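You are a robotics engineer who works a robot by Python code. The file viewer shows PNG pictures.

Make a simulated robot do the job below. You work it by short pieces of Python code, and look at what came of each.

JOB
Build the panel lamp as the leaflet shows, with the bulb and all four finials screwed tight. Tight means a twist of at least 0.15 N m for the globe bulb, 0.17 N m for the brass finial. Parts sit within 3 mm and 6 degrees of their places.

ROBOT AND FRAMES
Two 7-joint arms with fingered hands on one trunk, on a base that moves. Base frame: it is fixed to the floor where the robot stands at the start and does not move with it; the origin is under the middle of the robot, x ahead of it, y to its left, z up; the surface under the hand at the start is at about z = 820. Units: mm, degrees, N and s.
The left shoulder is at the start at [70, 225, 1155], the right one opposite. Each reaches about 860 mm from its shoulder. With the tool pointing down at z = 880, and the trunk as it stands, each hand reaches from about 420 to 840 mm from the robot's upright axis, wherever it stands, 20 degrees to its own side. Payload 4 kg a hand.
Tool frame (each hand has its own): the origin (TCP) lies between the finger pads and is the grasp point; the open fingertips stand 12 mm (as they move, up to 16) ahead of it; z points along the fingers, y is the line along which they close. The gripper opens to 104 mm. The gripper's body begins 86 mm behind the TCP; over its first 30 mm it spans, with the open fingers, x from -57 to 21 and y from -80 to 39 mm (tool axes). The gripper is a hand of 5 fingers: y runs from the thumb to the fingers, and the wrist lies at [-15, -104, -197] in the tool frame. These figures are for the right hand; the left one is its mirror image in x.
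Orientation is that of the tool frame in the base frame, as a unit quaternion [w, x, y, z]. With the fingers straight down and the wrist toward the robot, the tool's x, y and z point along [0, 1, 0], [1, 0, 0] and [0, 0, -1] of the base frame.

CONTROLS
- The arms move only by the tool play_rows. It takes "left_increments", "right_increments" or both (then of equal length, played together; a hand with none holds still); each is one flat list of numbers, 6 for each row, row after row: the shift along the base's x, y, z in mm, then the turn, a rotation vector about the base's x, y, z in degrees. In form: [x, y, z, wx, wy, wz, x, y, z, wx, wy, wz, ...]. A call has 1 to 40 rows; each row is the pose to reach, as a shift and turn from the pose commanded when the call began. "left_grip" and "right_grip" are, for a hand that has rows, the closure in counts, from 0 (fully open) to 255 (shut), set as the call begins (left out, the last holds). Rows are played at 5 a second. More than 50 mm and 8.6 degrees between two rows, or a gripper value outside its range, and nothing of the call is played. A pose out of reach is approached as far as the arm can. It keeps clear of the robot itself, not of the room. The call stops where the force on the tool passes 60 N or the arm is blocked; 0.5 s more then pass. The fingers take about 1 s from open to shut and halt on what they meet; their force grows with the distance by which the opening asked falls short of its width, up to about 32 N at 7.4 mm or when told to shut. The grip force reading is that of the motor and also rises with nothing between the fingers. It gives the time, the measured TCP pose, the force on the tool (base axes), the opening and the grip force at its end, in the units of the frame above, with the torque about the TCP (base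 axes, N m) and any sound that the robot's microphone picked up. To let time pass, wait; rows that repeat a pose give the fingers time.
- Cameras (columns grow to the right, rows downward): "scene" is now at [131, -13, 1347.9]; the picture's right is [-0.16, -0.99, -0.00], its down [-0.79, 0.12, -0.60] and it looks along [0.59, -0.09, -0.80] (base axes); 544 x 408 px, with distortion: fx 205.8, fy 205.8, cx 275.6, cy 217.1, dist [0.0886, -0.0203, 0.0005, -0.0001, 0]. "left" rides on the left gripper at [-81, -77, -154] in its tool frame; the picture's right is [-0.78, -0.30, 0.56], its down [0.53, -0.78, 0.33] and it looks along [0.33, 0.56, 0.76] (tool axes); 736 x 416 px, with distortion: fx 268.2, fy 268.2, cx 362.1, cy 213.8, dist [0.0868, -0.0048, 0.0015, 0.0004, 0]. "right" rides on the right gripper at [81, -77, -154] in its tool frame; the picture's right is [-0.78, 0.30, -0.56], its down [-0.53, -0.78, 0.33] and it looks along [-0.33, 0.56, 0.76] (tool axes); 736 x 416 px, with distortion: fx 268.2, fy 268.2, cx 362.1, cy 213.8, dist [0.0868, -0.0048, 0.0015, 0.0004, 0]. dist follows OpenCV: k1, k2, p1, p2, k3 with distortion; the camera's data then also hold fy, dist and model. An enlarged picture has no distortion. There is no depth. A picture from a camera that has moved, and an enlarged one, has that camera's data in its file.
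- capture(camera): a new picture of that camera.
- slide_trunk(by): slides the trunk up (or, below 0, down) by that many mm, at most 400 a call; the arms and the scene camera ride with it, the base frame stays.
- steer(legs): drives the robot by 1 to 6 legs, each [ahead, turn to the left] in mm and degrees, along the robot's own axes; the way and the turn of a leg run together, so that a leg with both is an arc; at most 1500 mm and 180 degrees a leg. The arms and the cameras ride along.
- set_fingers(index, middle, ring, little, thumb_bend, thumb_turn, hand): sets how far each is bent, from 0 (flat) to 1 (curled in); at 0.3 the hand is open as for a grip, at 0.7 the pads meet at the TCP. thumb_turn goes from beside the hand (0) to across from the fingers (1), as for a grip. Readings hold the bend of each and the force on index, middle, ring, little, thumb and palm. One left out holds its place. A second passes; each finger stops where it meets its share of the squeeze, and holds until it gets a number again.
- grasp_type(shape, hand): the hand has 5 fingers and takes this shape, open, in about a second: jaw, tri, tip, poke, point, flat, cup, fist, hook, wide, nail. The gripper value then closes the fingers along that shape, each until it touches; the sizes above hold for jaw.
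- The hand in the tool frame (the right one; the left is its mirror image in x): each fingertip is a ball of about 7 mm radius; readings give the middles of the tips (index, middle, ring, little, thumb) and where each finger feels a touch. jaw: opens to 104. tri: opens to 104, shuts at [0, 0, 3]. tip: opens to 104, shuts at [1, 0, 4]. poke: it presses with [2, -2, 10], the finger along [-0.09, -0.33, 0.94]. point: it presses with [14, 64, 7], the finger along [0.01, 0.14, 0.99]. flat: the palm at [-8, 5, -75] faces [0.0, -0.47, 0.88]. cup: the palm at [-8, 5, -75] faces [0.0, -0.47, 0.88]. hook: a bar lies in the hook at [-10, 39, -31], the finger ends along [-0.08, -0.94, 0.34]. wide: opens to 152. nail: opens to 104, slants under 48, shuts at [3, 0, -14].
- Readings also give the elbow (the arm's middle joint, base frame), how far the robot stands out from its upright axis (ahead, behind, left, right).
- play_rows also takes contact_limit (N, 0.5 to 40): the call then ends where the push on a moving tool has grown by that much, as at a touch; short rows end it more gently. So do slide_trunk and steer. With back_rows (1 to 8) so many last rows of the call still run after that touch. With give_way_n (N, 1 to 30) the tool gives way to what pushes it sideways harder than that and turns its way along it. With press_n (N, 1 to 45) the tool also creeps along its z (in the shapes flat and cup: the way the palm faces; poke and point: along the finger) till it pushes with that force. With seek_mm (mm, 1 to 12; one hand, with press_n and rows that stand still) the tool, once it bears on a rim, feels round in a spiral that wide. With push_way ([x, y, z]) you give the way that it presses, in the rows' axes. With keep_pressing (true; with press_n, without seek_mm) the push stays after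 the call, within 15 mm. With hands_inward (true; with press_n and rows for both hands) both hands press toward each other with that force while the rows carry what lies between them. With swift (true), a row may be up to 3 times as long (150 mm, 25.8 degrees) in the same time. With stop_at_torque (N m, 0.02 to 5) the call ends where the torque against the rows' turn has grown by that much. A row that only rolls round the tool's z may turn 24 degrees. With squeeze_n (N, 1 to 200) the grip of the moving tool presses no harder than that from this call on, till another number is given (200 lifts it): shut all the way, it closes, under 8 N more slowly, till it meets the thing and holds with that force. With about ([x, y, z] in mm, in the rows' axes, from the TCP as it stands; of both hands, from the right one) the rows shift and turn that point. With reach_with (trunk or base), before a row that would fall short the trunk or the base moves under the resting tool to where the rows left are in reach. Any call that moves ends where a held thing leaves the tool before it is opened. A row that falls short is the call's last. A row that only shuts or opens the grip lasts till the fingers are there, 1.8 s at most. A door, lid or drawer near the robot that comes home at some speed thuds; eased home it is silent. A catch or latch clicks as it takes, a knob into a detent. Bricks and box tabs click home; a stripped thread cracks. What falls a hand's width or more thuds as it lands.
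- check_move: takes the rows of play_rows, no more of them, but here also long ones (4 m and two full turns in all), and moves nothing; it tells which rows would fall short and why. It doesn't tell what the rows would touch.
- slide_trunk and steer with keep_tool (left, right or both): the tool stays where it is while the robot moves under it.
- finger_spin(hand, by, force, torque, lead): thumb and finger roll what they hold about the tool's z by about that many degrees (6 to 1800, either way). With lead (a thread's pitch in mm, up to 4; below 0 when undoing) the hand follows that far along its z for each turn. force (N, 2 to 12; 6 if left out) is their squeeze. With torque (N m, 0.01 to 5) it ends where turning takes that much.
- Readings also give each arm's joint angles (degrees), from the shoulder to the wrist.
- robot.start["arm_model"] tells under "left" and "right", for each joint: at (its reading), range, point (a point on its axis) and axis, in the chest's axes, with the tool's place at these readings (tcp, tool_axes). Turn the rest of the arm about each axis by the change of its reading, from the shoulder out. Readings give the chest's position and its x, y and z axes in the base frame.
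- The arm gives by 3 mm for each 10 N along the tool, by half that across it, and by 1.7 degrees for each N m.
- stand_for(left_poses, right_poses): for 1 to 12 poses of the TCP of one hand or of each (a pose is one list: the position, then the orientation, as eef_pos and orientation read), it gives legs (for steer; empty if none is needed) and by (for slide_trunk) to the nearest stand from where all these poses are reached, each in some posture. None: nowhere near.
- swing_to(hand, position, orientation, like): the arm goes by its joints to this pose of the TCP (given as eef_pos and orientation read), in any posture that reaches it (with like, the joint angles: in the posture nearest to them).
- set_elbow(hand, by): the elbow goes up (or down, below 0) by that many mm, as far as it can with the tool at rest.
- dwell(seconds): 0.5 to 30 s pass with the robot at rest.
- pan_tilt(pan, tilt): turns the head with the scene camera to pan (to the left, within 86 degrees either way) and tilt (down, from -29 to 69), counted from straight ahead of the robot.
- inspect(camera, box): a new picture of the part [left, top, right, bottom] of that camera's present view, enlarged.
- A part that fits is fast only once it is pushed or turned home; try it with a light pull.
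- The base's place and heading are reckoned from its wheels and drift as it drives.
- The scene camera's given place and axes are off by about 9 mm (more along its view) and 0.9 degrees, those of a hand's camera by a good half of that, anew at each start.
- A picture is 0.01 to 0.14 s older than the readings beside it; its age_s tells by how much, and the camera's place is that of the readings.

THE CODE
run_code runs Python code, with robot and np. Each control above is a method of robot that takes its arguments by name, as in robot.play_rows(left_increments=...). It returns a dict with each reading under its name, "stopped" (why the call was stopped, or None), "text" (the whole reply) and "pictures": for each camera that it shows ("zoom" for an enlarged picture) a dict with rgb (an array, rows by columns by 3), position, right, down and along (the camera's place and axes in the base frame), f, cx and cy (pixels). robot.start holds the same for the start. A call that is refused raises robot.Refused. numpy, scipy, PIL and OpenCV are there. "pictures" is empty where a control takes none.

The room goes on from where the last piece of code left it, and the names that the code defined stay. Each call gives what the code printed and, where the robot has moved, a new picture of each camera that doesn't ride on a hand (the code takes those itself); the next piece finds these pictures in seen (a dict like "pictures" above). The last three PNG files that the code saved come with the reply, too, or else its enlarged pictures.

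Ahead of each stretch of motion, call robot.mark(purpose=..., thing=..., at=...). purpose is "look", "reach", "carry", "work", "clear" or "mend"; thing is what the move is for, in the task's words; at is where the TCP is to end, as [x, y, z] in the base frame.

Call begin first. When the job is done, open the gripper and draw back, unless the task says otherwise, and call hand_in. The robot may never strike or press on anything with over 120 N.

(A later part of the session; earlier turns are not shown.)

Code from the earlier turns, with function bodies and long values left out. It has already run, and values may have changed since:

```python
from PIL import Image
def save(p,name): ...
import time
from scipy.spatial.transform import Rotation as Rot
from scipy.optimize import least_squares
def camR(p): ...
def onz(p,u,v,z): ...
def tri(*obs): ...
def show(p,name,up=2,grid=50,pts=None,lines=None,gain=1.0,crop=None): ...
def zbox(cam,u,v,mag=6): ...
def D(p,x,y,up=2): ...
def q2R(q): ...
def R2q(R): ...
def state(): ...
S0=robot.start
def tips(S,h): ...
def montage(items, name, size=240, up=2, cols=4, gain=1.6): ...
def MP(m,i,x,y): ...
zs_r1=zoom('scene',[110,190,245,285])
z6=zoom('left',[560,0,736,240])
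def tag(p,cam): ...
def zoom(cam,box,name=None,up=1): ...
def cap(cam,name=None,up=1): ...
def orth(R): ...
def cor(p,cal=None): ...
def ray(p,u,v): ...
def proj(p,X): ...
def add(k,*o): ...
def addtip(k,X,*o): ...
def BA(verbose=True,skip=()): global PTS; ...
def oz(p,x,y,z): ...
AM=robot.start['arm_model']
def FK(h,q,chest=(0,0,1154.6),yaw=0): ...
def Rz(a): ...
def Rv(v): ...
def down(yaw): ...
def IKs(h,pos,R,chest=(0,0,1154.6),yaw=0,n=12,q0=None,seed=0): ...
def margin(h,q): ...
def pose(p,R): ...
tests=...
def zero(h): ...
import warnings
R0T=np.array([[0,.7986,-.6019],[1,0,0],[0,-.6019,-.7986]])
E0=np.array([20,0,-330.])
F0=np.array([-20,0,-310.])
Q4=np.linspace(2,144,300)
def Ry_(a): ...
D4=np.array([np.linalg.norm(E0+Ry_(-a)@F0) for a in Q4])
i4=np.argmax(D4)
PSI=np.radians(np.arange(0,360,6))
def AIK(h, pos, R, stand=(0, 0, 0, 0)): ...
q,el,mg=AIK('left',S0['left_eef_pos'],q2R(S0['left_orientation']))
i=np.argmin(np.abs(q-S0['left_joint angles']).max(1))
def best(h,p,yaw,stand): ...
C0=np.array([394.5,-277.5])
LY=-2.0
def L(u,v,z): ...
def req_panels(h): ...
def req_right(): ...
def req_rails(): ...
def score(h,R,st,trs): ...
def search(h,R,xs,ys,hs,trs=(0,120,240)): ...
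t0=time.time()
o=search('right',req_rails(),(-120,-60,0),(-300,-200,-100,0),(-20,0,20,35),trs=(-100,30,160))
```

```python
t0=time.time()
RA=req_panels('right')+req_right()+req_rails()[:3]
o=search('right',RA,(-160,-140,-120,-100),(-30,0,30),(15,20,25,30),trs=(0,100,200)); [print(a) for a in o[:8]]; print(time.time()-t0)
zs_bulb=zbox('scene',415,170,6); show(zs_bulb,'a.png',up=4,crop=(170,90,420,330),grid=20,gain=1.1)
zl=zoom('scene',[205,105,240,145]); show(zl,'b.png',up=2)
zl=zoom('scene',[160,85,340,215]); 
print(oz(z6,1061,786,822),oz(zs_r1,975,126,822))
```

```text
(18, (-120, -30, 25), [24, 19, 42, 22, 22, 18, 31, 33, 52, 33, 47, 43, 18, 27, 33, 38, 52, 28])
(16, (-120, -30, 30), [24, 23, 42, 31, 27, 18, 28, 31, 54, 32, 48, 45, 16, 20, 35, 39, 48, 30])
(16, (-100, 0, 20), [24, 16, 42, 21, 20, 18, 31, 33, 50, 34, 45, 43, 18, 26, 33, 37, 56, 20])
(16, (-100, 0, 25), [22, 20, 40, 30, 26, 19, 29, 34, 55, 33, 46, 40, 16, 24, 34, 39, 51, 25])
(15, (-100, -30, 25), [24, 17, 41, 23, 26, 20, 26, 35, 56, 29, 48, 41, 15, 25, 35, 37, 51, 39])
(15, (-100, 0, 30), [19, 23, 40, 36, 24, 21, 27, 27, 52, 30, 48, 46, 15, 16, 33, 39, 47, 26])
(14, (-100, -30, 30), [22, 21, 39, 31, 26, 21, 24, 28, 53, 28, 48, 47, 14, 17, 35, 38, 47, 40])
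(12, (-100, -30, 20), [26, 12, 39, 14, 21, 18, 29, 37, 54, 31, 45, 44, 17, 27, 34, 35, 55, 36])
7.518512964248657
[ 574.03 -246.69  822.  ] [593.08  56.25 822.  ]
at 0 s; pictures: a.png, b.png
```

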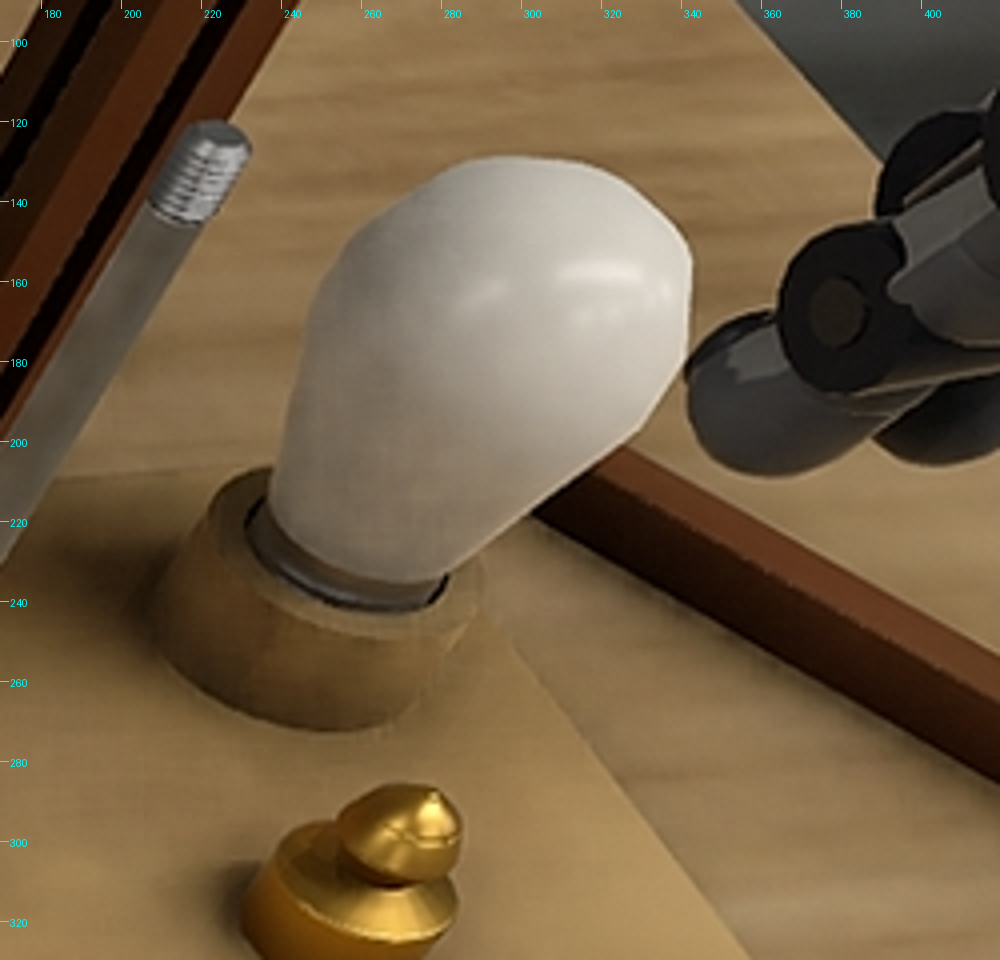

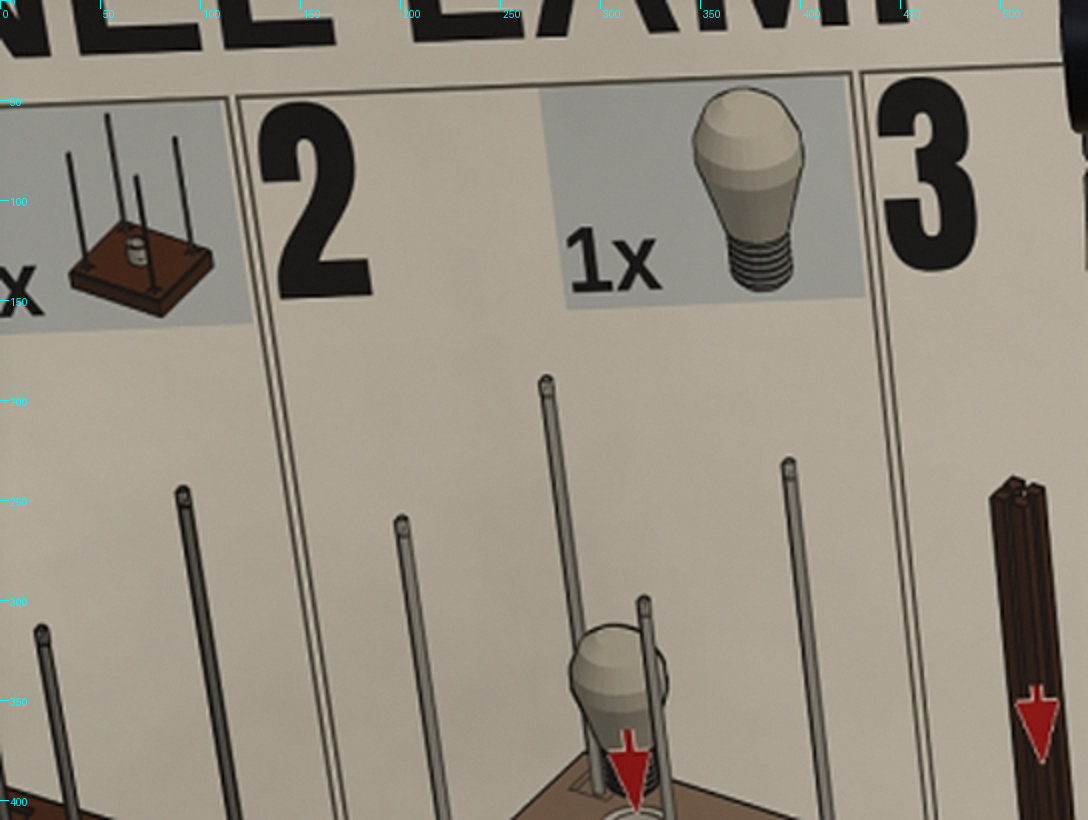

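```python
def Dc(p,x,y,up,crop): return (p,(x+.5)/up-.5+crop[0],(y+.5)/up-.5+crop[1])
cr=(170,90)
def circ(P):
    P=np.array(P)[:,:2]; s=least_squares(lambda x:np.linalg.norm(P-x[:2],axis=1)-x[2],[*P.mean(0),10]); return s.x,np.abs(s.fun).max()
bot=[(152,630),(175,672),(230,712),(290,729),(345,730),(395,718),(420,698)]
print('cup bottom',circ([onz(*Dc(zs_bulb,x,y,4,cr),826.5) for x,y in bot]))
top=[(245,478),(215,512),(225,565),(275,607),(340,632),(410,638),(465,620),(486,580)]
for z in(843,845,847,849): print(z,circ([onz(*Dc(zs_bulb,x,y,4,cr),z) for x,y in top]))
sil=[(270,490),(288,400),(308,312),(325,275),(347,240),(400,203),(445,172),(480,159),(520,156),(570,160),(620,180),(660,210),(686,238),(693,270),(688,350),(665,390),(638,432),(550,497),(447,571)]
def prof(c):
    zs=np.arange(850,925,3.); R=np.array([[np.linalg.norm(onz(*Dc(zs_bulb,x,y,4,cr),z)[:2]-c) for z in zs] for x,y in sil])
    return zs,R
c=circ([onz(*Dc(zs_bulb,x,y,4,cr),826.5) for x,y in bot])[0][:2]
zs,R=prof(c); print(np.c_[zs,R[:5].min(0),R[13:].min(0),R[5:13].min(0)])
```

```text
cup bottom (array([ 616.42, -568.13,   19.04]), np.float64(0.6793948919233586))
843 (array([ 617.55, -569.77,   18.58]), np.float64(0.3912632478652682))
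845 (array([ 615.59, -567.54,   18.5 ]), np.float64(0.3896882033491593))
847 (array([ 613.63, -565.31,   18.43]), np.float64(0.3881131589664193))
849 (array([ 611.67, -563.08,   18.36]), np.float64(0.3865381145201816))
[[850.    13.12  12.97  80.33]
 [853.    14.4   14.61  75.5 ]
 [856.    16.82  17.28  70.69]
 [859.    18.66  20.48  65.9 ]
 [862.    17.6   18.79  61.14]
 [865.    17.72  18.17  56.43]
 [868.    19.01  18.71  51.76]
 [871.    21.25  20.34  47.16]
 [874.    22.03  22.81  42.65]
 [877.    21.51  22.84  38.25]
 [880.    22.05  22.58  34.01]
 [883.    22.22  22.94  30.01]
 [886.    22.7   22.26  26.34]
 [889.    22.22  22.63  23.17]
 [892.    22.7   21.76  20.72]
 [895.    24.17  21.94  19.27]
 [898.    26.49  18.99  18.69]
 [901.    29.44  17.04  16.79]
 [904.    32.86  16.48  12.8 ]
 [907.    36.62  17.43   7.84]
 [910.    40.62  19.68   3.47]
 [913.    44.8   22.85   3.97]
 [916.    49.11  26.61   8.52]
 [919.    53.52  30.74  13.51]
 [922.    58.01  35.12  18.58]]
at 0 s; pictures: none, as the robot has not moved
```

```python
B=(-118,-26,25)
def tab(name,p,yaws,st=B,h='right',trs=(-50,0,50,100,150,200)):
    for y in yaws: print(name,np.round(p).astype(int),y,[best(h,p,y,st+(tr,)) for tr in trs])
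tab('bulb',[616,-568,885],(-30,-7,20))
for z in(925,1040,1150): tab('sock',L(0,0,z),(-7,83,-97))
for z in(1012,1270): tab('post4',[632,-502,z],(-2,)); tab('post1',[639,-323,z],(-2,))
for n,(u,v) in dict(NL=(-65,65),NR=(-65,-65),FL=(65,65),FR=(65,-65)).items():
    for z in(1035,1150,1260): tab(n,L(u,v,z),(-2,88,-92))
```

```text
bulb [ 616 -568  885] -30 [55, 53, 50, 44, 34, -1]
bulb [ 616 -568  885] -7 [47, 45, 40, 32, 16, -1]
bulb [ 616 -568  885] 20 [-1, -1, -1, -1, -1, -1]
sock [ 394 -278  925] -7 [4, 5, 7, 11, 16, 22]
sock [ 394 -278  925] 83 [34, 34, 35, 37, 38, 43]
sock [ 394 -278  925] -97 [12, 8, 5, 7, 8, 11]
sock [ 394 -278 1040] -7 [11, 7, 5, 4, 6, 9]
sock [ 394 -278 1040] 83 [32, 35, 34, 34, 35, 36]
sock [ 394 -278 1040] -97 [12, 15, 13, 9, 6, 6]
sock [ 394 -278 1150] -7 [24, 17, 12, 7, 5, 4]
sock [ 394 -278 1150] 83 [22, 27, 31, 36, 34, 34]
sock [ 394 -278 1150] -97 [7, 8, 11, 14, 14, 10]
post4 [ 632 -502 1012] -2 [46, 50, 56, 55, 52, 48]
post1 [ 639 -323 1012] -2 [44, 48, 53, 61, 65, 68]
post4 [ 632 -502 1270] -2 [-1, -1, 20, 37, 45, 47]
post1 [ 639 -323 1270] -2 [29, 33, 31, 34, 39, 43]
NL [ 332 -210 1035] -2 [-1, -1, -1, -1, -1, -1]
NL [ 332 -210 1035] 88 [22, 19, 17, 17, 19, 22]
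NL [ 332 -210 1035] -92 [8, 5, 1, -1, -1, 0]
NL [ 332 -210 1150] -2 [13, 6, -1, -1, -1, -1]
NL [ 332 -210 1150] 88 [23, 27, 23, 20, 17, 17]
NL [ 332 -210 1150] -92 [0, 6, 8, 7, 3, -1]
NL [ 332 -210 1260] -2 [17, 20, 15, 7, 1, -1]
NL [ 332 -210 1260] 88 [15, 18, 22, 27, 24, 20]
NL [ 332 -210 1260] -92 [0, 0, 0, 4, 7, 8]
NR [ 327 -340 1035] -2 [6, 2, 0, 0, 2, 5]
NR [ 327 -340 1035] 88 [26, 28, 28, 28, 31, 34]
NR [ 327 -340 1035] -92 [12, 10, 8, 8, 9, 10]
NR [ 327 -340 1150] -2 [20, 13, 7, 3, 0, 0]
NR [ 327 -340 1150] 88 [15, 20, 25, 28, 28, 28]
NR [ 327 -340 1150] -92 [14, 14, 13, 11, 8, 8]
NR [ 327 -340 1260] -2 [17, 20, 22, 14, 8, 4]
NR [ 327 -340 1260] 88 [6, 10, 14, 19, 24, 28]
NR [ 327 -340 1260] -92 [13, 13, 14, 14, 13, 11]
FL [ 462 -215 1035] -2 [21, 18, 16, 16, 17, 20]
FL [ 462 -215 1035] 88 [33, 35, 42, 45, 47, 49]
FL [ 462 -215 1035] -92 [9, 11, 15, 13, 11, 10]
FL [ 462 -215 1150] -2 [31, 27, 22, 18, 16, 16]
FL [ 462 -215 1150] 88 [24, 27, 32, 34, 37, 44]
FL [ 462 -215 1150] -92 [3, 5, 8, 10, 15, 14]
FL [ 462 -215 1260] -2 [21, 26, 30, 28, 23, 19]
FL [ 462 -215 1260] 88 [13, 19, 23, 27, 31, 33]
FL [ 462 -215 1260] -92 [4, 3, 3, 4, 8, 10]
FR [ 457 -345 1035] -2 [27, 24, 22, 22, 24, 27]
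FR [ 457 -345 1035] 88 [25, 28, 33, 36, 33, 40]
FR [ 457 -345 1035] -92 [17, 19, 21, 26, 23, 17]
FR [ 457 -345 1150] -2 [31, 33, 28, 25, 23, 22]
FR [ 457 -345 1150] 88 [15, 20, 24, 27, 32, 36]
FR [ 457 -345 1150] -92 [15, 16, 16, 18, 21, 25]
FR [ 457 -345 1260] -2 [24, 28, 31, 33, 29, 25]
FR [ 457 -345 1260] 88 [1, 9, 14, 19, 24, 26]
FR [ 457 -345 1260] -92 [15, 16, 16, 15, 15, 18]
at 0 s; pictures: none, as the robot has not moved
```

```python
def cropzoom(cam,box,name,up=4,gain=1.3):
    p=zoom(cam,box); a=np.clip((np.asarray(p['rgb'])/255.)**(1/gain)*255,0,255).astype('uint8')
    im=Image.fromarray(a); im=im.resize((im.width*2,im.height*2),Image.LANCZOS); im.save(name); return p
cropzoom('scene',[190,168,250,200],'a.png'); cropzoom('scene',[245,162,300,198],'b.png'); cropzoom('left',[455,170,560,275],'c.png')
```

```text
at 0 s; pictures: a.png, b.png, c.png
```

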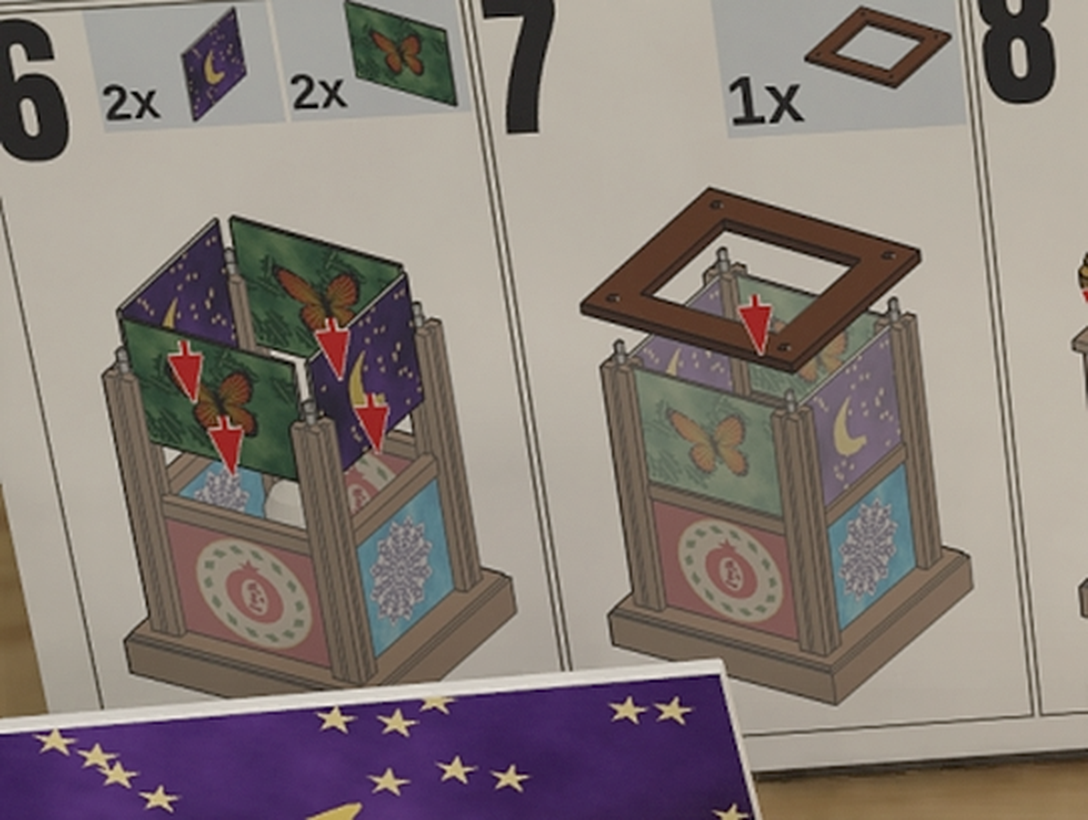

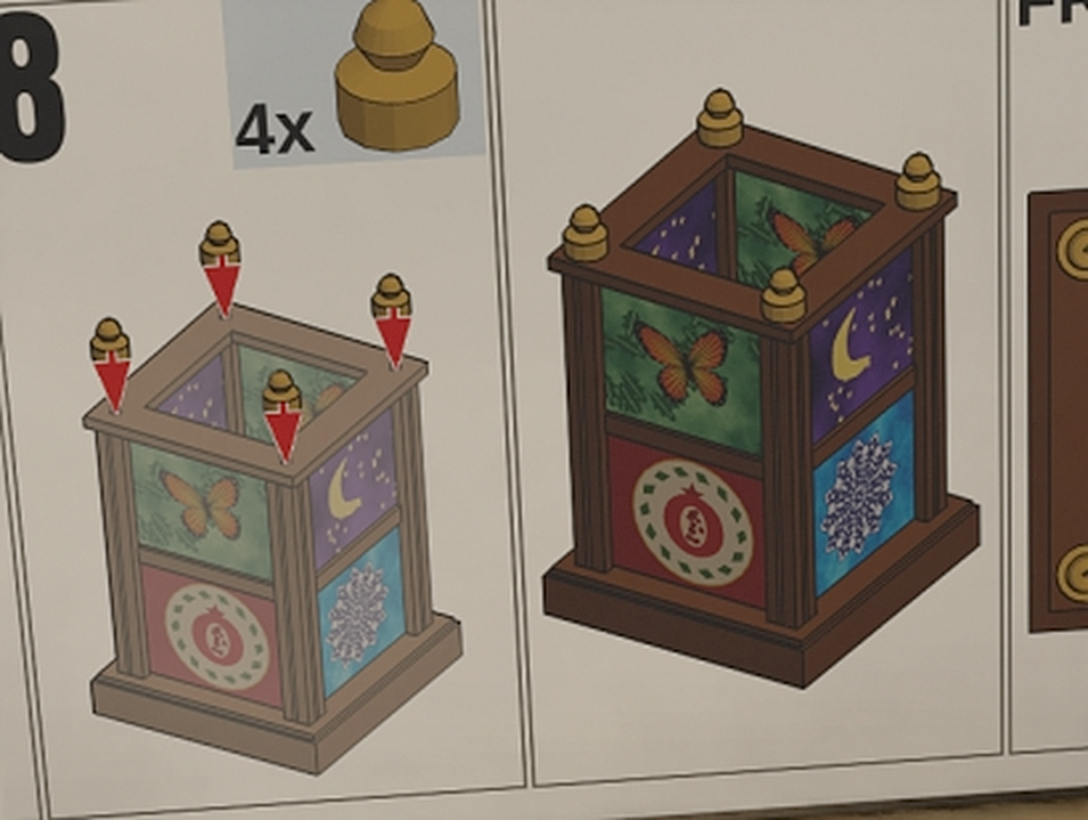

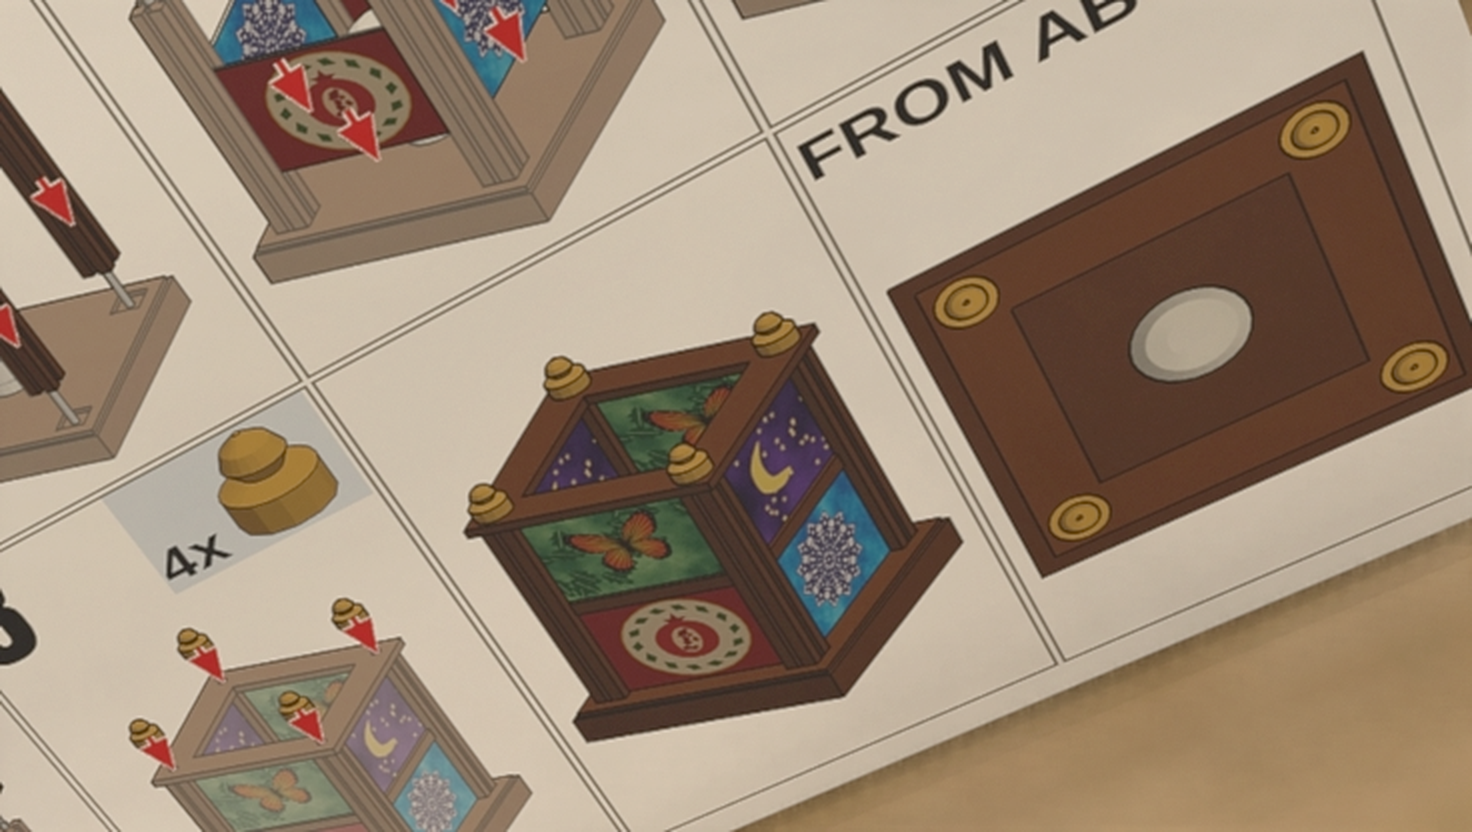

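```python
for st in[(0,0,0)]:
    print(st)
    tab('bulb',[616,-568,885],(-7,20,40),st)
    for z in(925,1040,1150): tab('sock',L(0,0,z),(83,),st)
    for z in(1012,1270): tab('post4',[632,-502,z],(-2,),st); tab('post1',[639,-323,z],(-2,),st)
    for n,(u,v) in dict(NL=(-65,65),NR=(-65,-65),FL=(65,65),FR=(65,-65)).items():
        for z in(1035,1150,1260): tab(n,L(u,v,z),(-2,88),st)
def req_pan2():
    R=[]
    for p in[(307,114),(312,265),(534,107),(539,258)]: R.append([[((*p,903),-2),((*p,1000),-2)]])
    for (u,v,y) in[(-65,0,-2),(65,0,-2),(0,65,88),(0,-65,88)]: R.append([[(L(u,v,z),y) for z in(930,1040,1150)]])
    return R
for trs in[(0,),(100,),(200,)]:
    o=search('right',req_pan2(),(-240,-200,-160,-120),(0,50,100,150),(0,10,20,30,40),trs=trs); print(trs); [print(a) for a in o[:6]]
```

```text
(0, 0, 0)
bulb [ 616 -568  885] -7 [62, 61, 58, 53, 45, 32]
bulb [ 616 -568  885] 20 [46, 44, 39, 31, -1, -1]
bulb [ 616 -568  885] 40 [19, -1, -1, -1, -1, -1]
sock [ 394 -278  925] 83 [25, 26, 27, 30, 35, 41]
sock [ 394 -278 1040] 83 [30, 27, 26, 25, 27, 29]
sock [ 394 -278 1150] 83 [24, 28, 31, 28, 26, 25]
post4 [ 632 -502 1012] -2 [48, 53, 58, 62, 67, 63]
post1 [ 639 -323 1012] -2 [45, 49, 52, 53, 55, 58]
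post4 [ 632 -502 1270] -2 [-1, 31, 37, 40, 43, 47]
post1 [ 639 -323 1270] -2 [31, 34, 37, 41, 43, 45]
NL [ 332 -210 1035] -2 [-1, -1, -1, -1, -1, -1]
NL [ 332 -210 1035] 88 [15, 12, 10, 10, 11, 15]
NL [ 332 -210 1150] -2 [10, 2, -1, -1, -1, -1]
NL [ 332 -210 1150] 88 [25, 22, 16, 13, 10, 10]
NL [ 332 -210 1260] -2 [18, 21, 12, 3, -1, -1]
NL [ 332 -210 1260] 88 [16, 20, 24, 23, 17, 13]
NR [ 327 -340 1035] -2 [-1, -1, -1, -1, -1, -1]
NR [ 327 -340 1035] 88 [26, 24, 22, 22, 23, 26]
NR [ 327 -340 1150] -2 [15, 7, 1, -1, -1, -1]
NR [ 327 -340 1150] 88 [15, 19, 24, 24, 22, 22]
NR [ 327 -340 1260] -2 [23, 25, 16, 9, 2, -1]
NR [ 327 -340 1260] 88 [7, 10, 14, 19, 23, 25]
FL [ 462 -215 1035] -2 [15, 11, 10, 10, 11, 14]
FL [ 462 -215 1035] 88 [35, 38, 37, 37, 38, 41]
FL [ 462 -215 1150] -2 [27, 22, 16, 12, 10, 9]
FL [ 462 -215 1150] 88 [25, 29, 33, 38, 37, 37]
FL [ 462 -215 1260] -2 [19, 23, 27, 23, 17, 13]
FL [ 462 -215 1260] 88 [16, 21, 25, 28, 32, 37]
FR [ 457 -345 1035] -2 [20, 16, 15, 15, 16, 19]
FR [ 457 -345 1035] 88 [27, 31, 36, 40, 43, 45]
FR [ 457 -345 1150] -2 [32, 26, 21, 17, 15, 14]
FR [ 457 -345 1150] 88 [18, 21, 26, 30, 34, 38]
FR [ 457 -345 1260] -2 [24, 29, 33, 27, 22, 18]
FR [ 457 -345 1260] 88 [6, 12, 17, 20, 25, 29]
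(0,)
(13, (-240, 0, 40), [20, 27, 39, 42, 14, 34, 23, 13])
(13, (-200, 50, 20), [24, 28, 41, 20, 16, 39, 23, 13])
(12, (-200, 50, 30), [15, 29, 39, 40, 14, 38, 23, 12])
(11, (-120, 100, 10), [13, 22, 40, 23, 11, 36, 23, 13])
(10, (-160, 100, 10), [19, 23, 43, 19, 18, 35, 22, 10])
(10, (-160, 100, 20), [11, 31, 40, 37, 15, 39, 20, 10])
(100,)
(19, (-240, 50, 30), [22, 31, 47, 22, 21, 46, 29, 19])
(17, (-200, 100, 20), [18, 32, 47, 28, 21, 48, 29, 17])
(14, (-240, 0, 40), [20, 30, 46, 31, 14, 37, 31, 22])
(14, (-240, 50, 40), [14, 28, 45, 46, 20, 42, 28, 18])
(14, (-200, 50, 30), [16, 31, 45, 38, 14, 39, 30, 21])
(14, (-160, 100, 10), [19, 23, 44, 14, 18, 44, 30, 20])
(200,)
(20, (-240, 50, 40), [21, 31, 54, 27, 20, 40, 29, 24])
(17, (-200, 100, 30), [17, 29, 52, 40, 20, 39, 34, 24])
(15, (-160, 100, 20), [18, 30, 50, 26, 15, 39, 35, 27])
(14, (-200, 50, 30), [22, 31, 50, 19, 14, 39, 38, 28])
(14, (-200, 50, 40), [15, 28, 48, 46, 14, 37, 32, 26])
(14, (-120, 150, 10), [14, 27, 49, 24, 18, 41, 35, 23])
at 0 s; pictures: none, as the robot has not moved
```

```python
from scipy.spatial.transform import Slerp
ST=dict(robot.start)
LOG=[]
def upd(r):
    for k,v in r.items():
        if k not in('pictures',): ST[k]=v
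    LOG.append({k:v for k,v in r.items() if k!='pictures'}); return r
def cur(h='right'): return np.array(ST[h+'_eef_pos'],float),q2R(ST[h+'_orientation'])
def ypr(R):
    # yaw about base z and tilt (rotation vector about base x,y) relative to tool straight down
    z=R[:,2]; ax=np.cross([0,0,-1],z); s=np.linalg.norm(ax); t=ax/s*np.degrees(np.arcsin(s)) if s>1e-9 else np.zeros(3)
    M=Rv(-t)@R; return np.array([np.degrees(np.arctan2(M[1,1],M[0,1])),t[0],t[1]])
def rep(r=None,h='right'):
    p,R=cur(h)
    print(f"t={ST['t']} stop={ST.get('stopped')} pos={p} ypr={ypr(R)} F={ST[h+'_contact_force']} T={ST[h+'_wrist_torque']} open={ST[h+'_opening']} gf={ST[h+'_grasp_force']} ff={ST[h+'_finger forces']} q={np.round(ST[h+'_joint angles']).astype(int).tolist()} chest={ST['chest position'][2]}")
    if r is not None:
        known=('t:','left_','right_','trunk travel','robot x','stands out','chest ','head pan')
        for l in r['text'].split('\n'):
            if not l.startswith(known): print('   >',l)
def path(start,wps,v=42,w=7.5,blend=40,acc=16,n=None,vend=None):
    # start=(p,R); wps=[(p,R),...]; returns list of poses, one for each row
    P=[np.array(start[0],float)]+[np.array(a[0],float) for a in wps]; Rs=Rot.from_matrix([start[1]]+[a[1] for a in wps])
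    seg=[max(np.linalg.norm(P[i+1]-P[i]),np.degrees((Rs[i+1]*Rs[i].inv()).magnitude())*v/w,1e-3) for i in range(len(P)-1)]
    s=np.r_[0,np.cumsum(seg)]; sl=Slerp(s,Rs); P=np.array(P)
    def pos(x):
        for i in range(1,len(P)-1):
            b=min(blend,seg[i-1]/2,seg[i]/2)
            if abs(x-s[i])<b:
                t=(x-s[i]+b)/(2*b); lin=lambda y:np.array([np.interp(y,s,P[:,k]) for k in range(3)])
                return (1-t)**2*lin(s[i]-b)+2*t*(1-t)*P[i]+t*t*lin(s[i]+b)
        return np.array([np.interp(x,s,P[:,k]) for k in range(3)])
    xs=np.linspace(0,s[-1],400); xm=(xs[1:]+xs[:-1])/2
    vv=np.minimum(v,np.minimum(np.sqrt(2*acc*xm)+2,np.sqrt(2*acc*0.6*(s[-1]-xm))+2)); T=np.r_[0,np.cumsum(np.diff(xs)/vv)]
    N=n or max(1,int(np.ceil(T[-1])))
    X=np.interp(np.linspace(0,T[-1],N+1)[1:],T,xs); X[-1]=s[-1]
    return [(pos(x),sl(min(x,s[-1])).as_matrix()) for x in X]
def inc(start,poses):
    o=[]
    for p,R in poses: o+=list(np.round(p-start[0],2))+list(np.round(np.degrees(Rot.from_matrix(R@start[1].T).as_rotvec()),3))
    return [float(x) for x in o]
def go(wps,h='right',grip=None,other=None,check=False,hold=0,quiet=False,base=None,**kw):
    pk={k:kw.pop(k) for k in('v','w','blend','acc','n') if k in kw}
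    s=base or cur(h); ps=path(s,wps,**pk); a={}
    if other:
        oh='left' if h=='right' else 'right'; so=cur(oh); po=path(so,other)
        N=max(len(ps),len(po)); ps=path(s,wps,**{**pk,'n':N}); po=path(so,other,n=N); a[oh+'_increments']=inc(so,po+[po[-1]]*hold)
    a[h+'_increments']=inc(s,ps+[ps[-1]]*hold)
    if check: r=robot.check_move(**a); print(len(ps),'rows:',r['text']); return r
    if grip is not None: a[h+'_grip']=int(grip)
    r=upd(robot.play_rows(**a,**kw))
    if not quiet: rep(r,h)
    return r
def cnt(w): return int(np.clip(round(255*(1-w/104)),0,255))
robot.mark(purpose='reach',thing='globe bulb',at=[616,-568,884])
rep(upd(robot.slide_trunk(by=75)))
r=upd(robot.grasp_type(shape='tip',hand='right')); rep(r); print(ST['right_fingertips'])
go([([540,-545,1090],down(6)),([616,-568,975],down(10))],other=[([400,330,1200],down(-15))],check=True)
```

```text
t=1.5 stop=None pos=[ 372.  -396.2 1124.3] ypr=[0.   0.08 0.08] F=[0.3, -0.4, 0.7] T=[0.01, 0.04, 0.0] open=103.5 gf=0.0 ff=[0.0, 0.0, 0.0, 0.0, 0.0, 0.0] q=[31, 131, -32, 134, 102, -36, 28] chest=1227.9
t=2.4 stop=None pos=[ 371.  -397.2 1125.6] ypr=[ 0.   -0.08 -0.08] F=[0.3, -0.4, 0.8] T=[0.0, -0.01, 0.04] open=99.1 gf=0.0 ff=[0.0, 0.0, 0.0, 0.0, 0.0, 0.0] q=[31, 131, -32, 134, 102, -36, 28] chest=1227.9
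[[0.0, 57.9, 2.6], [-9.6, -3.3, -46.2], [-24.8, -6.6, -51.2], [-36.9, -8.1, -56.5], [0.2, -59.2, 2.1]]
12 rows: every row is in reach
left fingertips at the last pose, as now bent (base frame): [[455.0, 309.0, 1197.0], [460.0, 325.0, 1196.0], [465.0, 341.0, 1200.0], [467.0, 357.0, 1219.0], [343.0, 345.0, 1198.0]]
right fingertips at the last pose, as now bent (base frame): [[673.0, -557.0, 973.0], [615.0, -576.0, 1022.0], [614.0, -593.0, 1026.0], [614.0, -605.0, 1032.0], [558.0, -577.0, 974.0]]
at 2 s; pictures: scene
```

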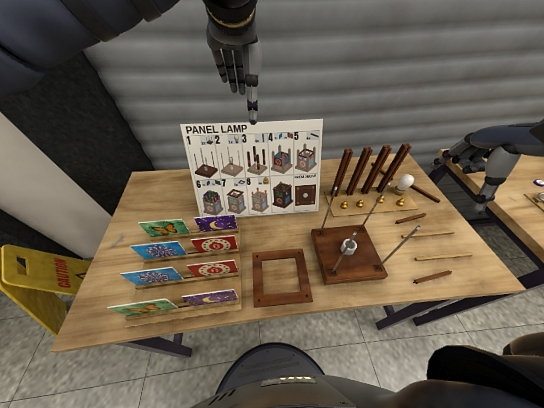

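```python
VIEWS={}
def snap(name,cam,X,mag=6):
    # enlarged picture of camera cam centred on the 3D point X
    f=cap(cam); u,v=proj(f,X); p=zbox(cam,u,v,mag); p['view']=(cam,ST['t']); VIEWS[name]=p; return p
# free pictures from here for calibration
def fullz(cam):
    f=cap(cam); f['view']=(cam,ST['t']); return f
VIEWS['r1_base']=snap('r1_base','right',L(0,0,860),3)
VIEWS['r1_post']=snap('r1_post','right',[635,-400,960],3)
VIEWS['s1_base']=snap('s1_base','scene',L(0,0,860),6)
r=go([([540,-545,1090],down(6)),([616,-568,965],down(10))],other=[([400,330,1200],down(-15))],grip=cnt(68))
print(ST['right_fingertips'])
p=fullz('right'); show(p,'a.png',grid=0)
p=snap('r2_bulb','right',[616,-568,865],4); show(p,'b.png',pts=[[616.4,-568.1,826.5],[616.4,-568.1,909]])
```

```text
t=5.3 stop=None pos=[ 616.4 -566.6  967.1] ypr=[ 9.82  0.25 -0.06] F=[0.9, -0.3, -0.3] T=[-0.01, 0.06, 0.0] open=67.3 gf=0.0 ff=[0.0, 0.0, 0.0, 0.0, 0.0, 0.0] q=[-67, 124, 24, 55, 162, -34, -50] chest=1230.5
   > left joints allow a turn about the tool's z of: [10.0, -330.0]
   > right joints allow a turn about the tool's z of: [40.0, 0.0]
[[0.6, 42.0, 3.9], [-9.3, -4.2, -47.5], [-25.2, -7.0, -54.7], [-35.9, -8.0, -61.0], [-0.7, -41.5, 2.2]]
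at 5 s; pictures: scene, a.png, b.png
```

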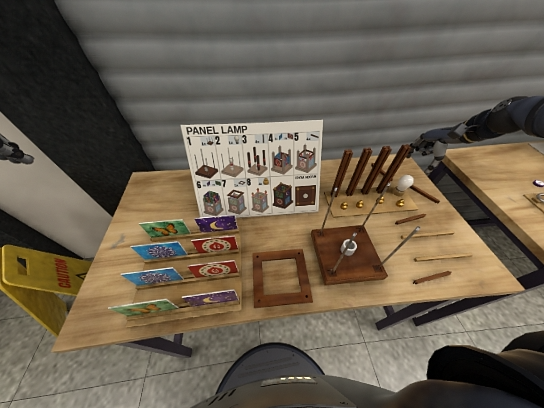

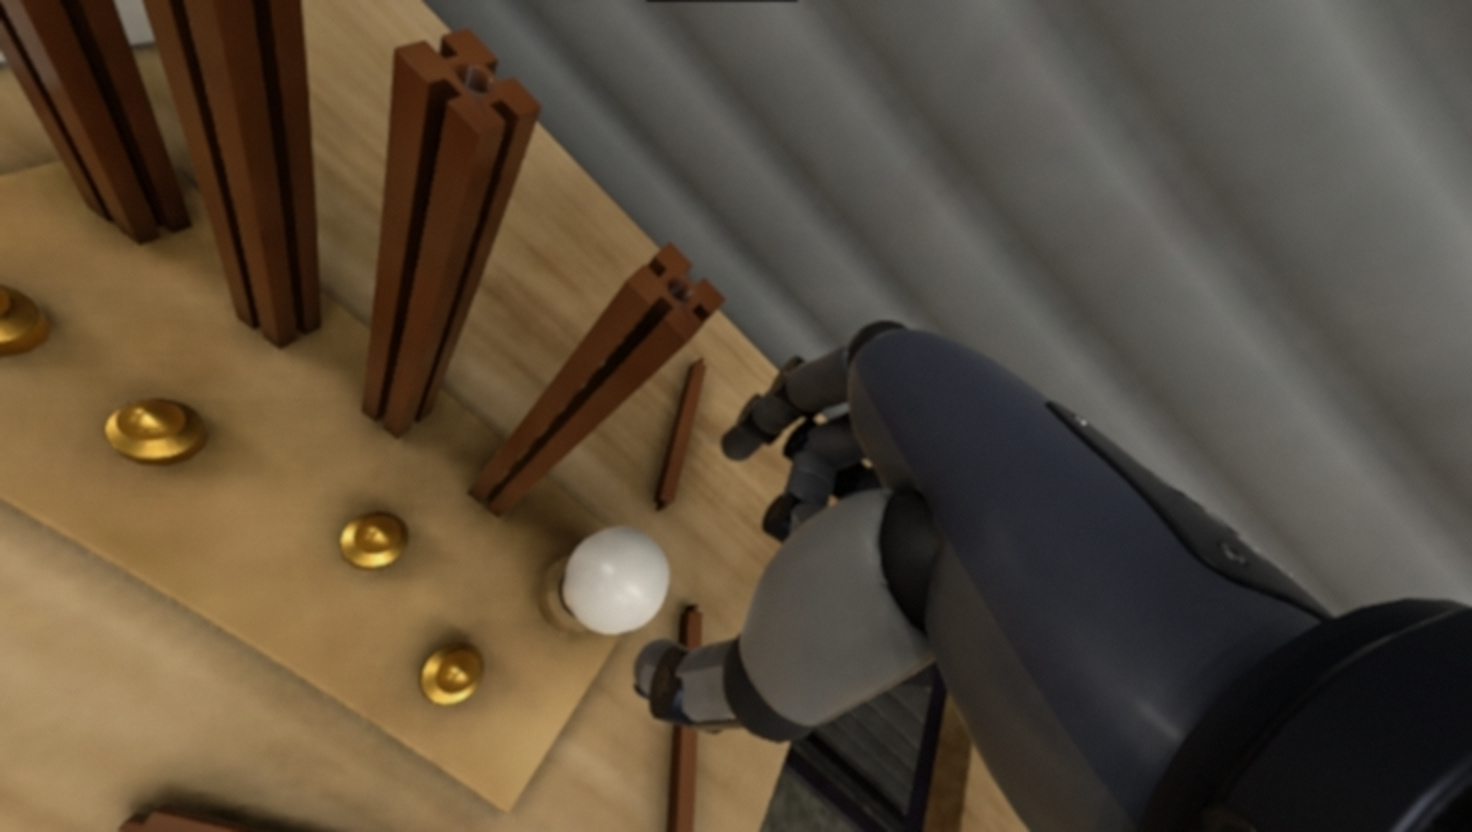

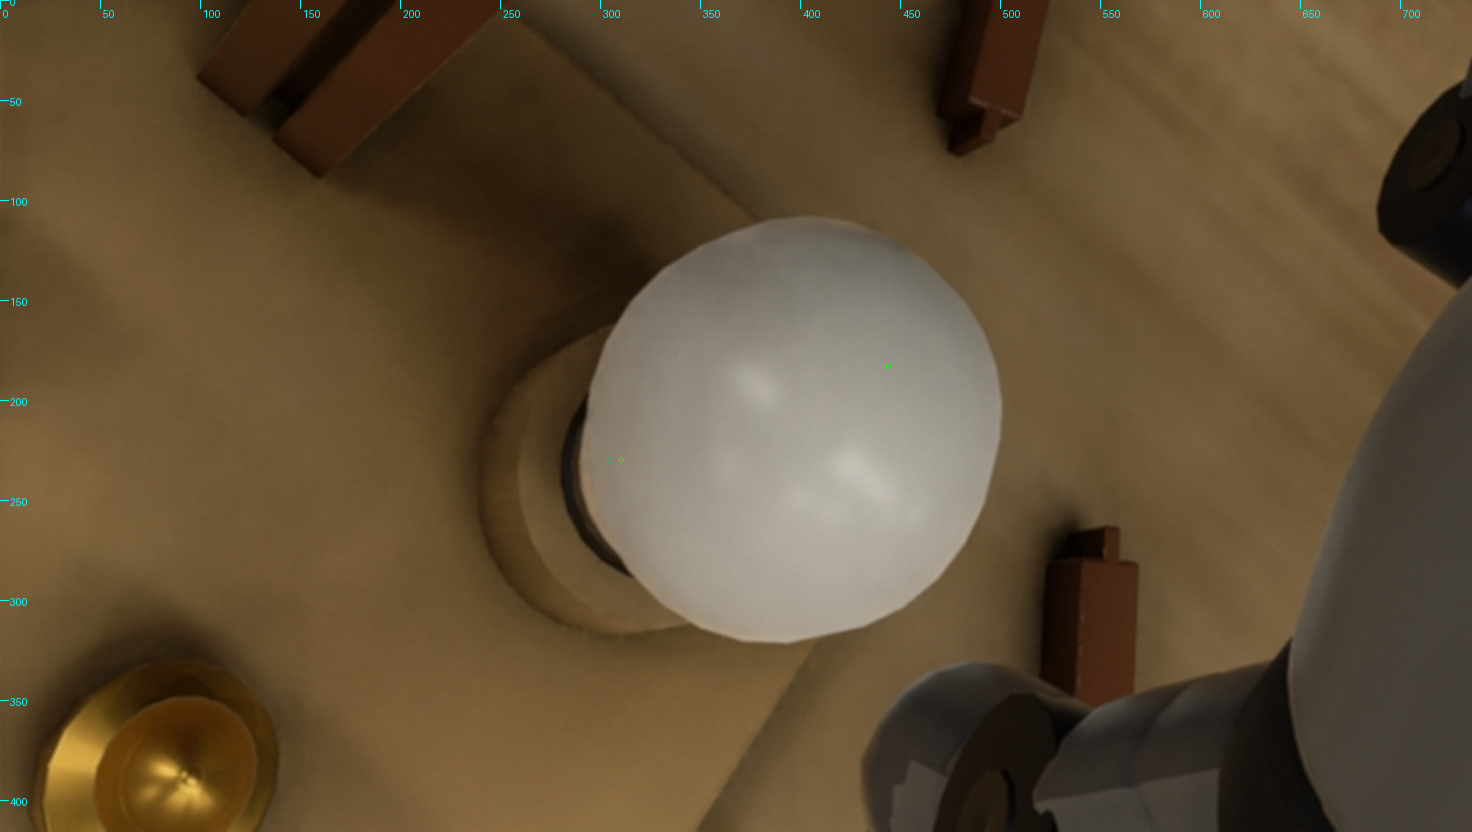

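```python
print(ST['right_elbow'],ST['left_joint angles'],ST['left_eef_pos'])
def stand(): 
    x,y,hd=ST['robot x, y, heading']; return (ST['chest position'][0],ST['chest position'][1],np.degrees(np.arctan2(ST['chest axes'][0][1],ST['chest axes'][0][0])),ST['chest position'][2]-1154.6)
print(stand())
p,R=cur()
q,el,mg=AIK('right',p,R,stand())
for a,b,c in zip(q,el,mg): print(np.round(a).astype(int),np.round(b).astype(int),int(c))
```

```text
[250.9, -495.8, 1291.6] [94.6, 86.9, -58.0, 126.7, -83.9, 85.6, -152.9] [401.3, 329.7, 1201.2]
(0.3, -0.2, np.float64(0.0), 75.90000000000009)
[ 46  44   3  55  50 -79 -35] [ 254 -456 1081] 36
[ 46  41   8  55  45 -81 -37] [ 261 -446 1075] 34
[ 47  39  13  55  40 -83 -39] [ 269 -436 1071] 32
[ 48  36  18  55  35 -84 -42] [ 277 -425 1069] 30
[ 49  34  23  55  30 -86 -44] [ 286 -415 1067] 29
[ 50  31  27  55  25 -87 -47] [ 295 -404 1067] 27
[ 52  29  32  55  20 -88 -49] [ 304 -394 1069] 26
[ 54  27  36  55  14 -89 -52] [ 312 -384 1072] 25
[ 55  25  41  55   9 -90 -55] [ 321 -375 1076] 25
[ 57  23  45  55   4 -90 -58] [ 330 -366 1081] 24
[ 60  21  50  55  -1 -90 -60] [ 338 -357 1088] 24
[ 62  19  55  55  -7 -90 -63] [ 346 -349 1096] 25
[ 64  18  59  55 -12 -89 -66] [ 353 -342 1105] 25
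[ 67  16  64  55 -17 -89 -69] [ 359 -336 1115] 26
[ 69  15  69  55 -22 -88 -72] [ 366 -331 1126] 27
[ 72  15  73  55 -27 -87 -74] [ 371 -327 1138] 28
[ 75  14  78  55 -33 -85 -77] [ 376 -323 1150] 29
[ 77  13  83  55 -38 -83 -79] [ 379 -321 1163] 31
[ 80  13  87  55 -43 -82 -81] [ 382 -320 1177] 33
[ 83  13  92  55 -48 -80 -83] [ 384 -320 1190] 35
[ 86  13  97  55 -52 -77 -85] [ 385 -321 1203] 36
[ 88  14 102  55 -57 -75 -87] [ 386 -323 1217] 36
[ 91  14 106  55 -62 -73 -88] [ 385 -326 1230] 37
[ 94  15 111  55 -67 -70 -90] [ 383 -330 1243] 35
[ 96  16 116  55 -72 -67 -91] [ 381 -336 1255] 31
[ 99  18 120  55 -77 -65 -91] [ 377 -342 1267] 26
[101  19 125  55 -82 -62 -92] [ 373 -349 1278] 22
[103  21 130  55 -87 -59 -92] [ 368 -356 1288] 17
[105  23 134  55 -92 -56 -92] [ 362 -365 1297] 12
[107  24 139  55 -98 -53 -92] [ 356 -374 1305] 8
[ 109   27  143   55 -103  -51  -91] [ 349 -383 1311] 3
[ 110   59 -146   55  150  -36  -44] [ 243 -503 1277] 1
[ 107   61 -137   55  141  -37  -40] [ 237 -508 1266] 9
[ 103   63 -128   55  133  -39  -37] [ 232 -513 1254] 18
[  98   65 -118   55  126  -41  -34] [ 227 -516 1242] 28
[  92   66 -108   55  119  -44  -31] [ 223 -518 1229] 39
[ 85  66 -96  55 112 -46 -30] [ 220 -519 1216] 50
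[ 79  66 -85  55 106 -49 -28] [ 218 -519 1202] 53
[ 72  66 -73  55 101 -52 -28] [ 217 -518 1189] 53
[ 66  65 -63  55  95 -55 -27] [ 217 -516 1175] 53
[ 61  63 -53  55  90 -58 -27] [ 218 -513 1162] 53
[ 57  62 -43  55  84 -60 -27] [ 219 -509 1149] 53
[ 53  59 -35  55  79 -63 -28] [ 222 -504 1137] 51
[ 50  57 -27  55  74 -66 -28] [ 225 -498 1125] 48
[ 48  55 -20  55  69 -69 -29] [ 229 -491 1114] 46
[ 47  52 -14  55  65 -71 -30] [ 234 -483 1104] 43
[ 46  50  -8  55  60 -74 -32] [ 240 -474 1095] 41
[ 46  47  -2  55  55 -76 -33] [ 247 -465 1088] 38
[  46   44    3   55 -130   79  145] [ 254 -456 1081] 27
[  46   41    8   55 -135   81  143] [ 261 -446 1075] 29
[  47   39   13   55 -140   83  141] [ 269 -436 1071] 24
[  48   36   18   55 -145   84  138] [ 277 -425 1069] 19
[  49   34   23   55 -150   86  136] [ 286 -415 1067] 13
[  50   31   27   55 -155   87  133] [ 295 -404 1067] 8
[  52   29   32   55 -160   88  131] [ 304 -394 1069] 3
[ 67  16  64  55 163  89 111] [ 359 -336 1115] 1
[ 69  15  69  55 158  88 108] [ 366 -331 1126] 6
[ 72  15  73  55 153  87 106] [ 371 -327 1138] 11
[ 75  14  78  55 147  85 103] [ 376 -323 1150] 16
[ 77  13  83  55 142  83 101] [ 379 -321 1163] 21
[ 80  13  87  55 137  82  99] [ 382 -320 1177] 26
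[ 83  13  92  55 132  80  97] [ 384 -320 1190] 31
[ 86  13  97  55 128  77  95] [ 385 -321 1203] 36
[ 88  14 102  55 123  75  93] [ 386 -323 1217] 36
[ 91  14 106  55 118  73  92] [ 385 -326 1230] 37
[ 94  15 111  55 113  70  90] [ 383 -330 1243] 35
[ 96  16 116  55 108  67  89] [ 381 -336 1255] 31
[ 99  18 120  55 103  65  89] [ 377 -342 1267] 26
[101  19 125  55  98  62  88] [ 373 -349 1278] 22
[103  21 130  55  93  59  88] [ 368 -356 1288] 17
[105  23 134  55  88  56  88] [ 362 -365 1297] 12
[107  24 139  55  82  53  88] [ 356 -374 1305] 8
[109  27 143  55  77  51  89] [ 349 -383 1311] 3
[ 110   59 -146   55  -30   36  136] [ 243 -503 1277] 1
[ 107   61 -137   55  -39   37  140] [ 237 -508 1266] 9
[ 103   63 -128   55  -47   39  143] [ 232 -513 1254] 18
[  98   65 -118   55  -54   41  146] [ 227 -516 1242] 25
[  92   66 -108   55  -61   44  149] [ 223 -518 1229] 23
[ 85  66 -96  55 -68  46 150] [ 220 -519 1216] 21
[ 79  66 -85  55 -74  49 152] [ 218 -519 1202] 20
[ 72  66 -73  55 -79  52 152] [ 217 -518 1189] 19
[ 66  65 -63  55 -85  55 153] [ 217 -516 1175] 19
[ 61  63 -53  55 -90  58 153] [ 218 -513 1162] 18
[ 57  62 -43  55 -96  60 153] [ 219 -509 1149] 19
[  53   59  -35   55 -101   63  152] [ 222 -504 1137] 19
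[  50   57  -27   55 -106   66  152] [ 225 -498 1125] 20
[  48   55  -20   55 -111   69  151] [ 229 -491 1114] 21
[  47   52  -14   55 -115   71  150] [ 234 -483 1104] 22
[  46   50   -8   55 -120   74  148] [ 240 -474 1095] 23
[  46   47   -2   55 -125   76  147] [ 247 -465 1088] 25
[ -65  144  -18   55 -130  -40  -84] [ 317 -424 1325] 1
[ -64  141  -13   55 -137  -38  -81] [ 308 -435 1325] 2
[ -63  139   -9   55 -146  -36  -78] [ 299 -445 1323] 2
[ -63  136   -3   55 -154  -35  -73] [ 290 -455 1321] 3
[ -63  133    2   55 -163  -34  -69] [ 281 -464 1316] 0
[-65 144 -18  55  50  40  96] [ 317 -424 1325] 1
[-64 141 -13  55  43  38  99] [ 308 -435 1325] 2
[-63 139  -9  55  34  36 102] [ 299 -445 1323] 2
[-63 136  -3  55  26  35 107] [ 290 -455 1321] 3
[-63 133   2  55  17  34 111] [ 281 -464 1316] 3
[-63 131   8  55   7  33 116] [ 273 -474 1311] 2
[-64 128  13  55  -2  33 122] [ 265 -482 1304] 2
[-65 126  20  55 -12  34 127] [ 257 -490 1296] 0
at 5 s; pictures: none, as the robot has not moved
```

```python
p=VIEWS['r2_bulb']
sil=[(810,215),(900,240),(965,300),(1001,410),(985,500),(940,578),(865,626),(780,643),(700,624),(640,585),(600,360),(632,302),(700,245)]
ds=np.array([ray(*D(p,x,y))[1] for x,y in sil]); o=ray(p,0,0)[0]
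s=least_squares(lambda c:np.linalg.norm(np.cross(c[:3]-o,ds),axis=1)-22.4,[616,-568,886]); print('globe centre',s.x,s.fun)
s=least_squares(lambda c:np.linalg.norm(np.cross(np.r_[c[:2],886.5]-o,ds),axis=1)-c[2],[616,-568,22]); print('globe centre at z fixed',s.x)
print('cup',circ([oz(p,x,y,826.5) for x,y in[(495,410),(480,480),(490,550),(530,603),(580,630),(620,634)]]))
VIEWS['r2_p4']=snap('r2_p4','right',PTS['p4'],6); show(VIEWS['r2_p4'],'a.png',pts=[PTS['p4']],gain=1.5)
VIEWS['r2_p3']=snap('r2_p3','right',PTS['p3'],5); show(VIEWS['r2_p3'],'b.png',pts=[PTS['p3']],gain=1.5)
VIEWS['r2_fin']=zoom('right',[40,180,290,370]); show(VIEWS['r2_fin'],'c.png',gain=1.3)
go([([616,-568,886],down(10))],check=True)
go([([616,-568,886],down(10)),([616,-568,950],down(10)),([520,-500,1150],down(30)),(L(0,0,1160),down(83)),(L(0,0,930),down(83))],check=True)
```

```text
globe centre [ 613.28 -569.05  887.52] [ 0.18  0.1  -0.06 -0.14 -0.2   0.31 -0.   -0.01 -0.13  0.12 -0.09  0.02 -0.1 ]
globe centre at z fixed [ 613.63 -569.33   22.5 ]
cup (array([ 615.49, -570.33,   19.71]), np.float64(0.26310180297648245))
5 rows: right hand would fall short: row 1, 2, 3, 4, 5 (row 1: joint 1, 5 at its end (1 is at the shoulder); short by 6.0 mm and 0.0 degrees; another posture of the arm reaches the last pose; with reach_with the robot looks for a place from which the rows are in reach)
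right fingertips at the last pose, as now bent (base frame): [[656.0, -561.0, 880.0], [614.0, -578.0, 932.0], [613.0, -594.0, 940.0], [614.0, -605.0, 946.0], [574.0, -576.0, 882.0]]
24 rows: right hand would fall short: row 1, 2, 3, 4 (row 1: joint 1, 5 at its end (1 is at the shoulder); short by 9.0 mm and 0.0 degrees; another posture of the arm reaches the last pose; with reach_with the robot looks for a place from which the rows are in reach)
right fingertips at the last pose, as now bent (base frame): [[399.0, -237.0, 924.0], [403.0, -283.0, 976.0], [418.0, -288.0, 984.0], [429.0, -290.0, 990.0], [389.0, -320.0, 926.0]]
at 5 s; pictures: scene, a.png, b.png, c.png
```

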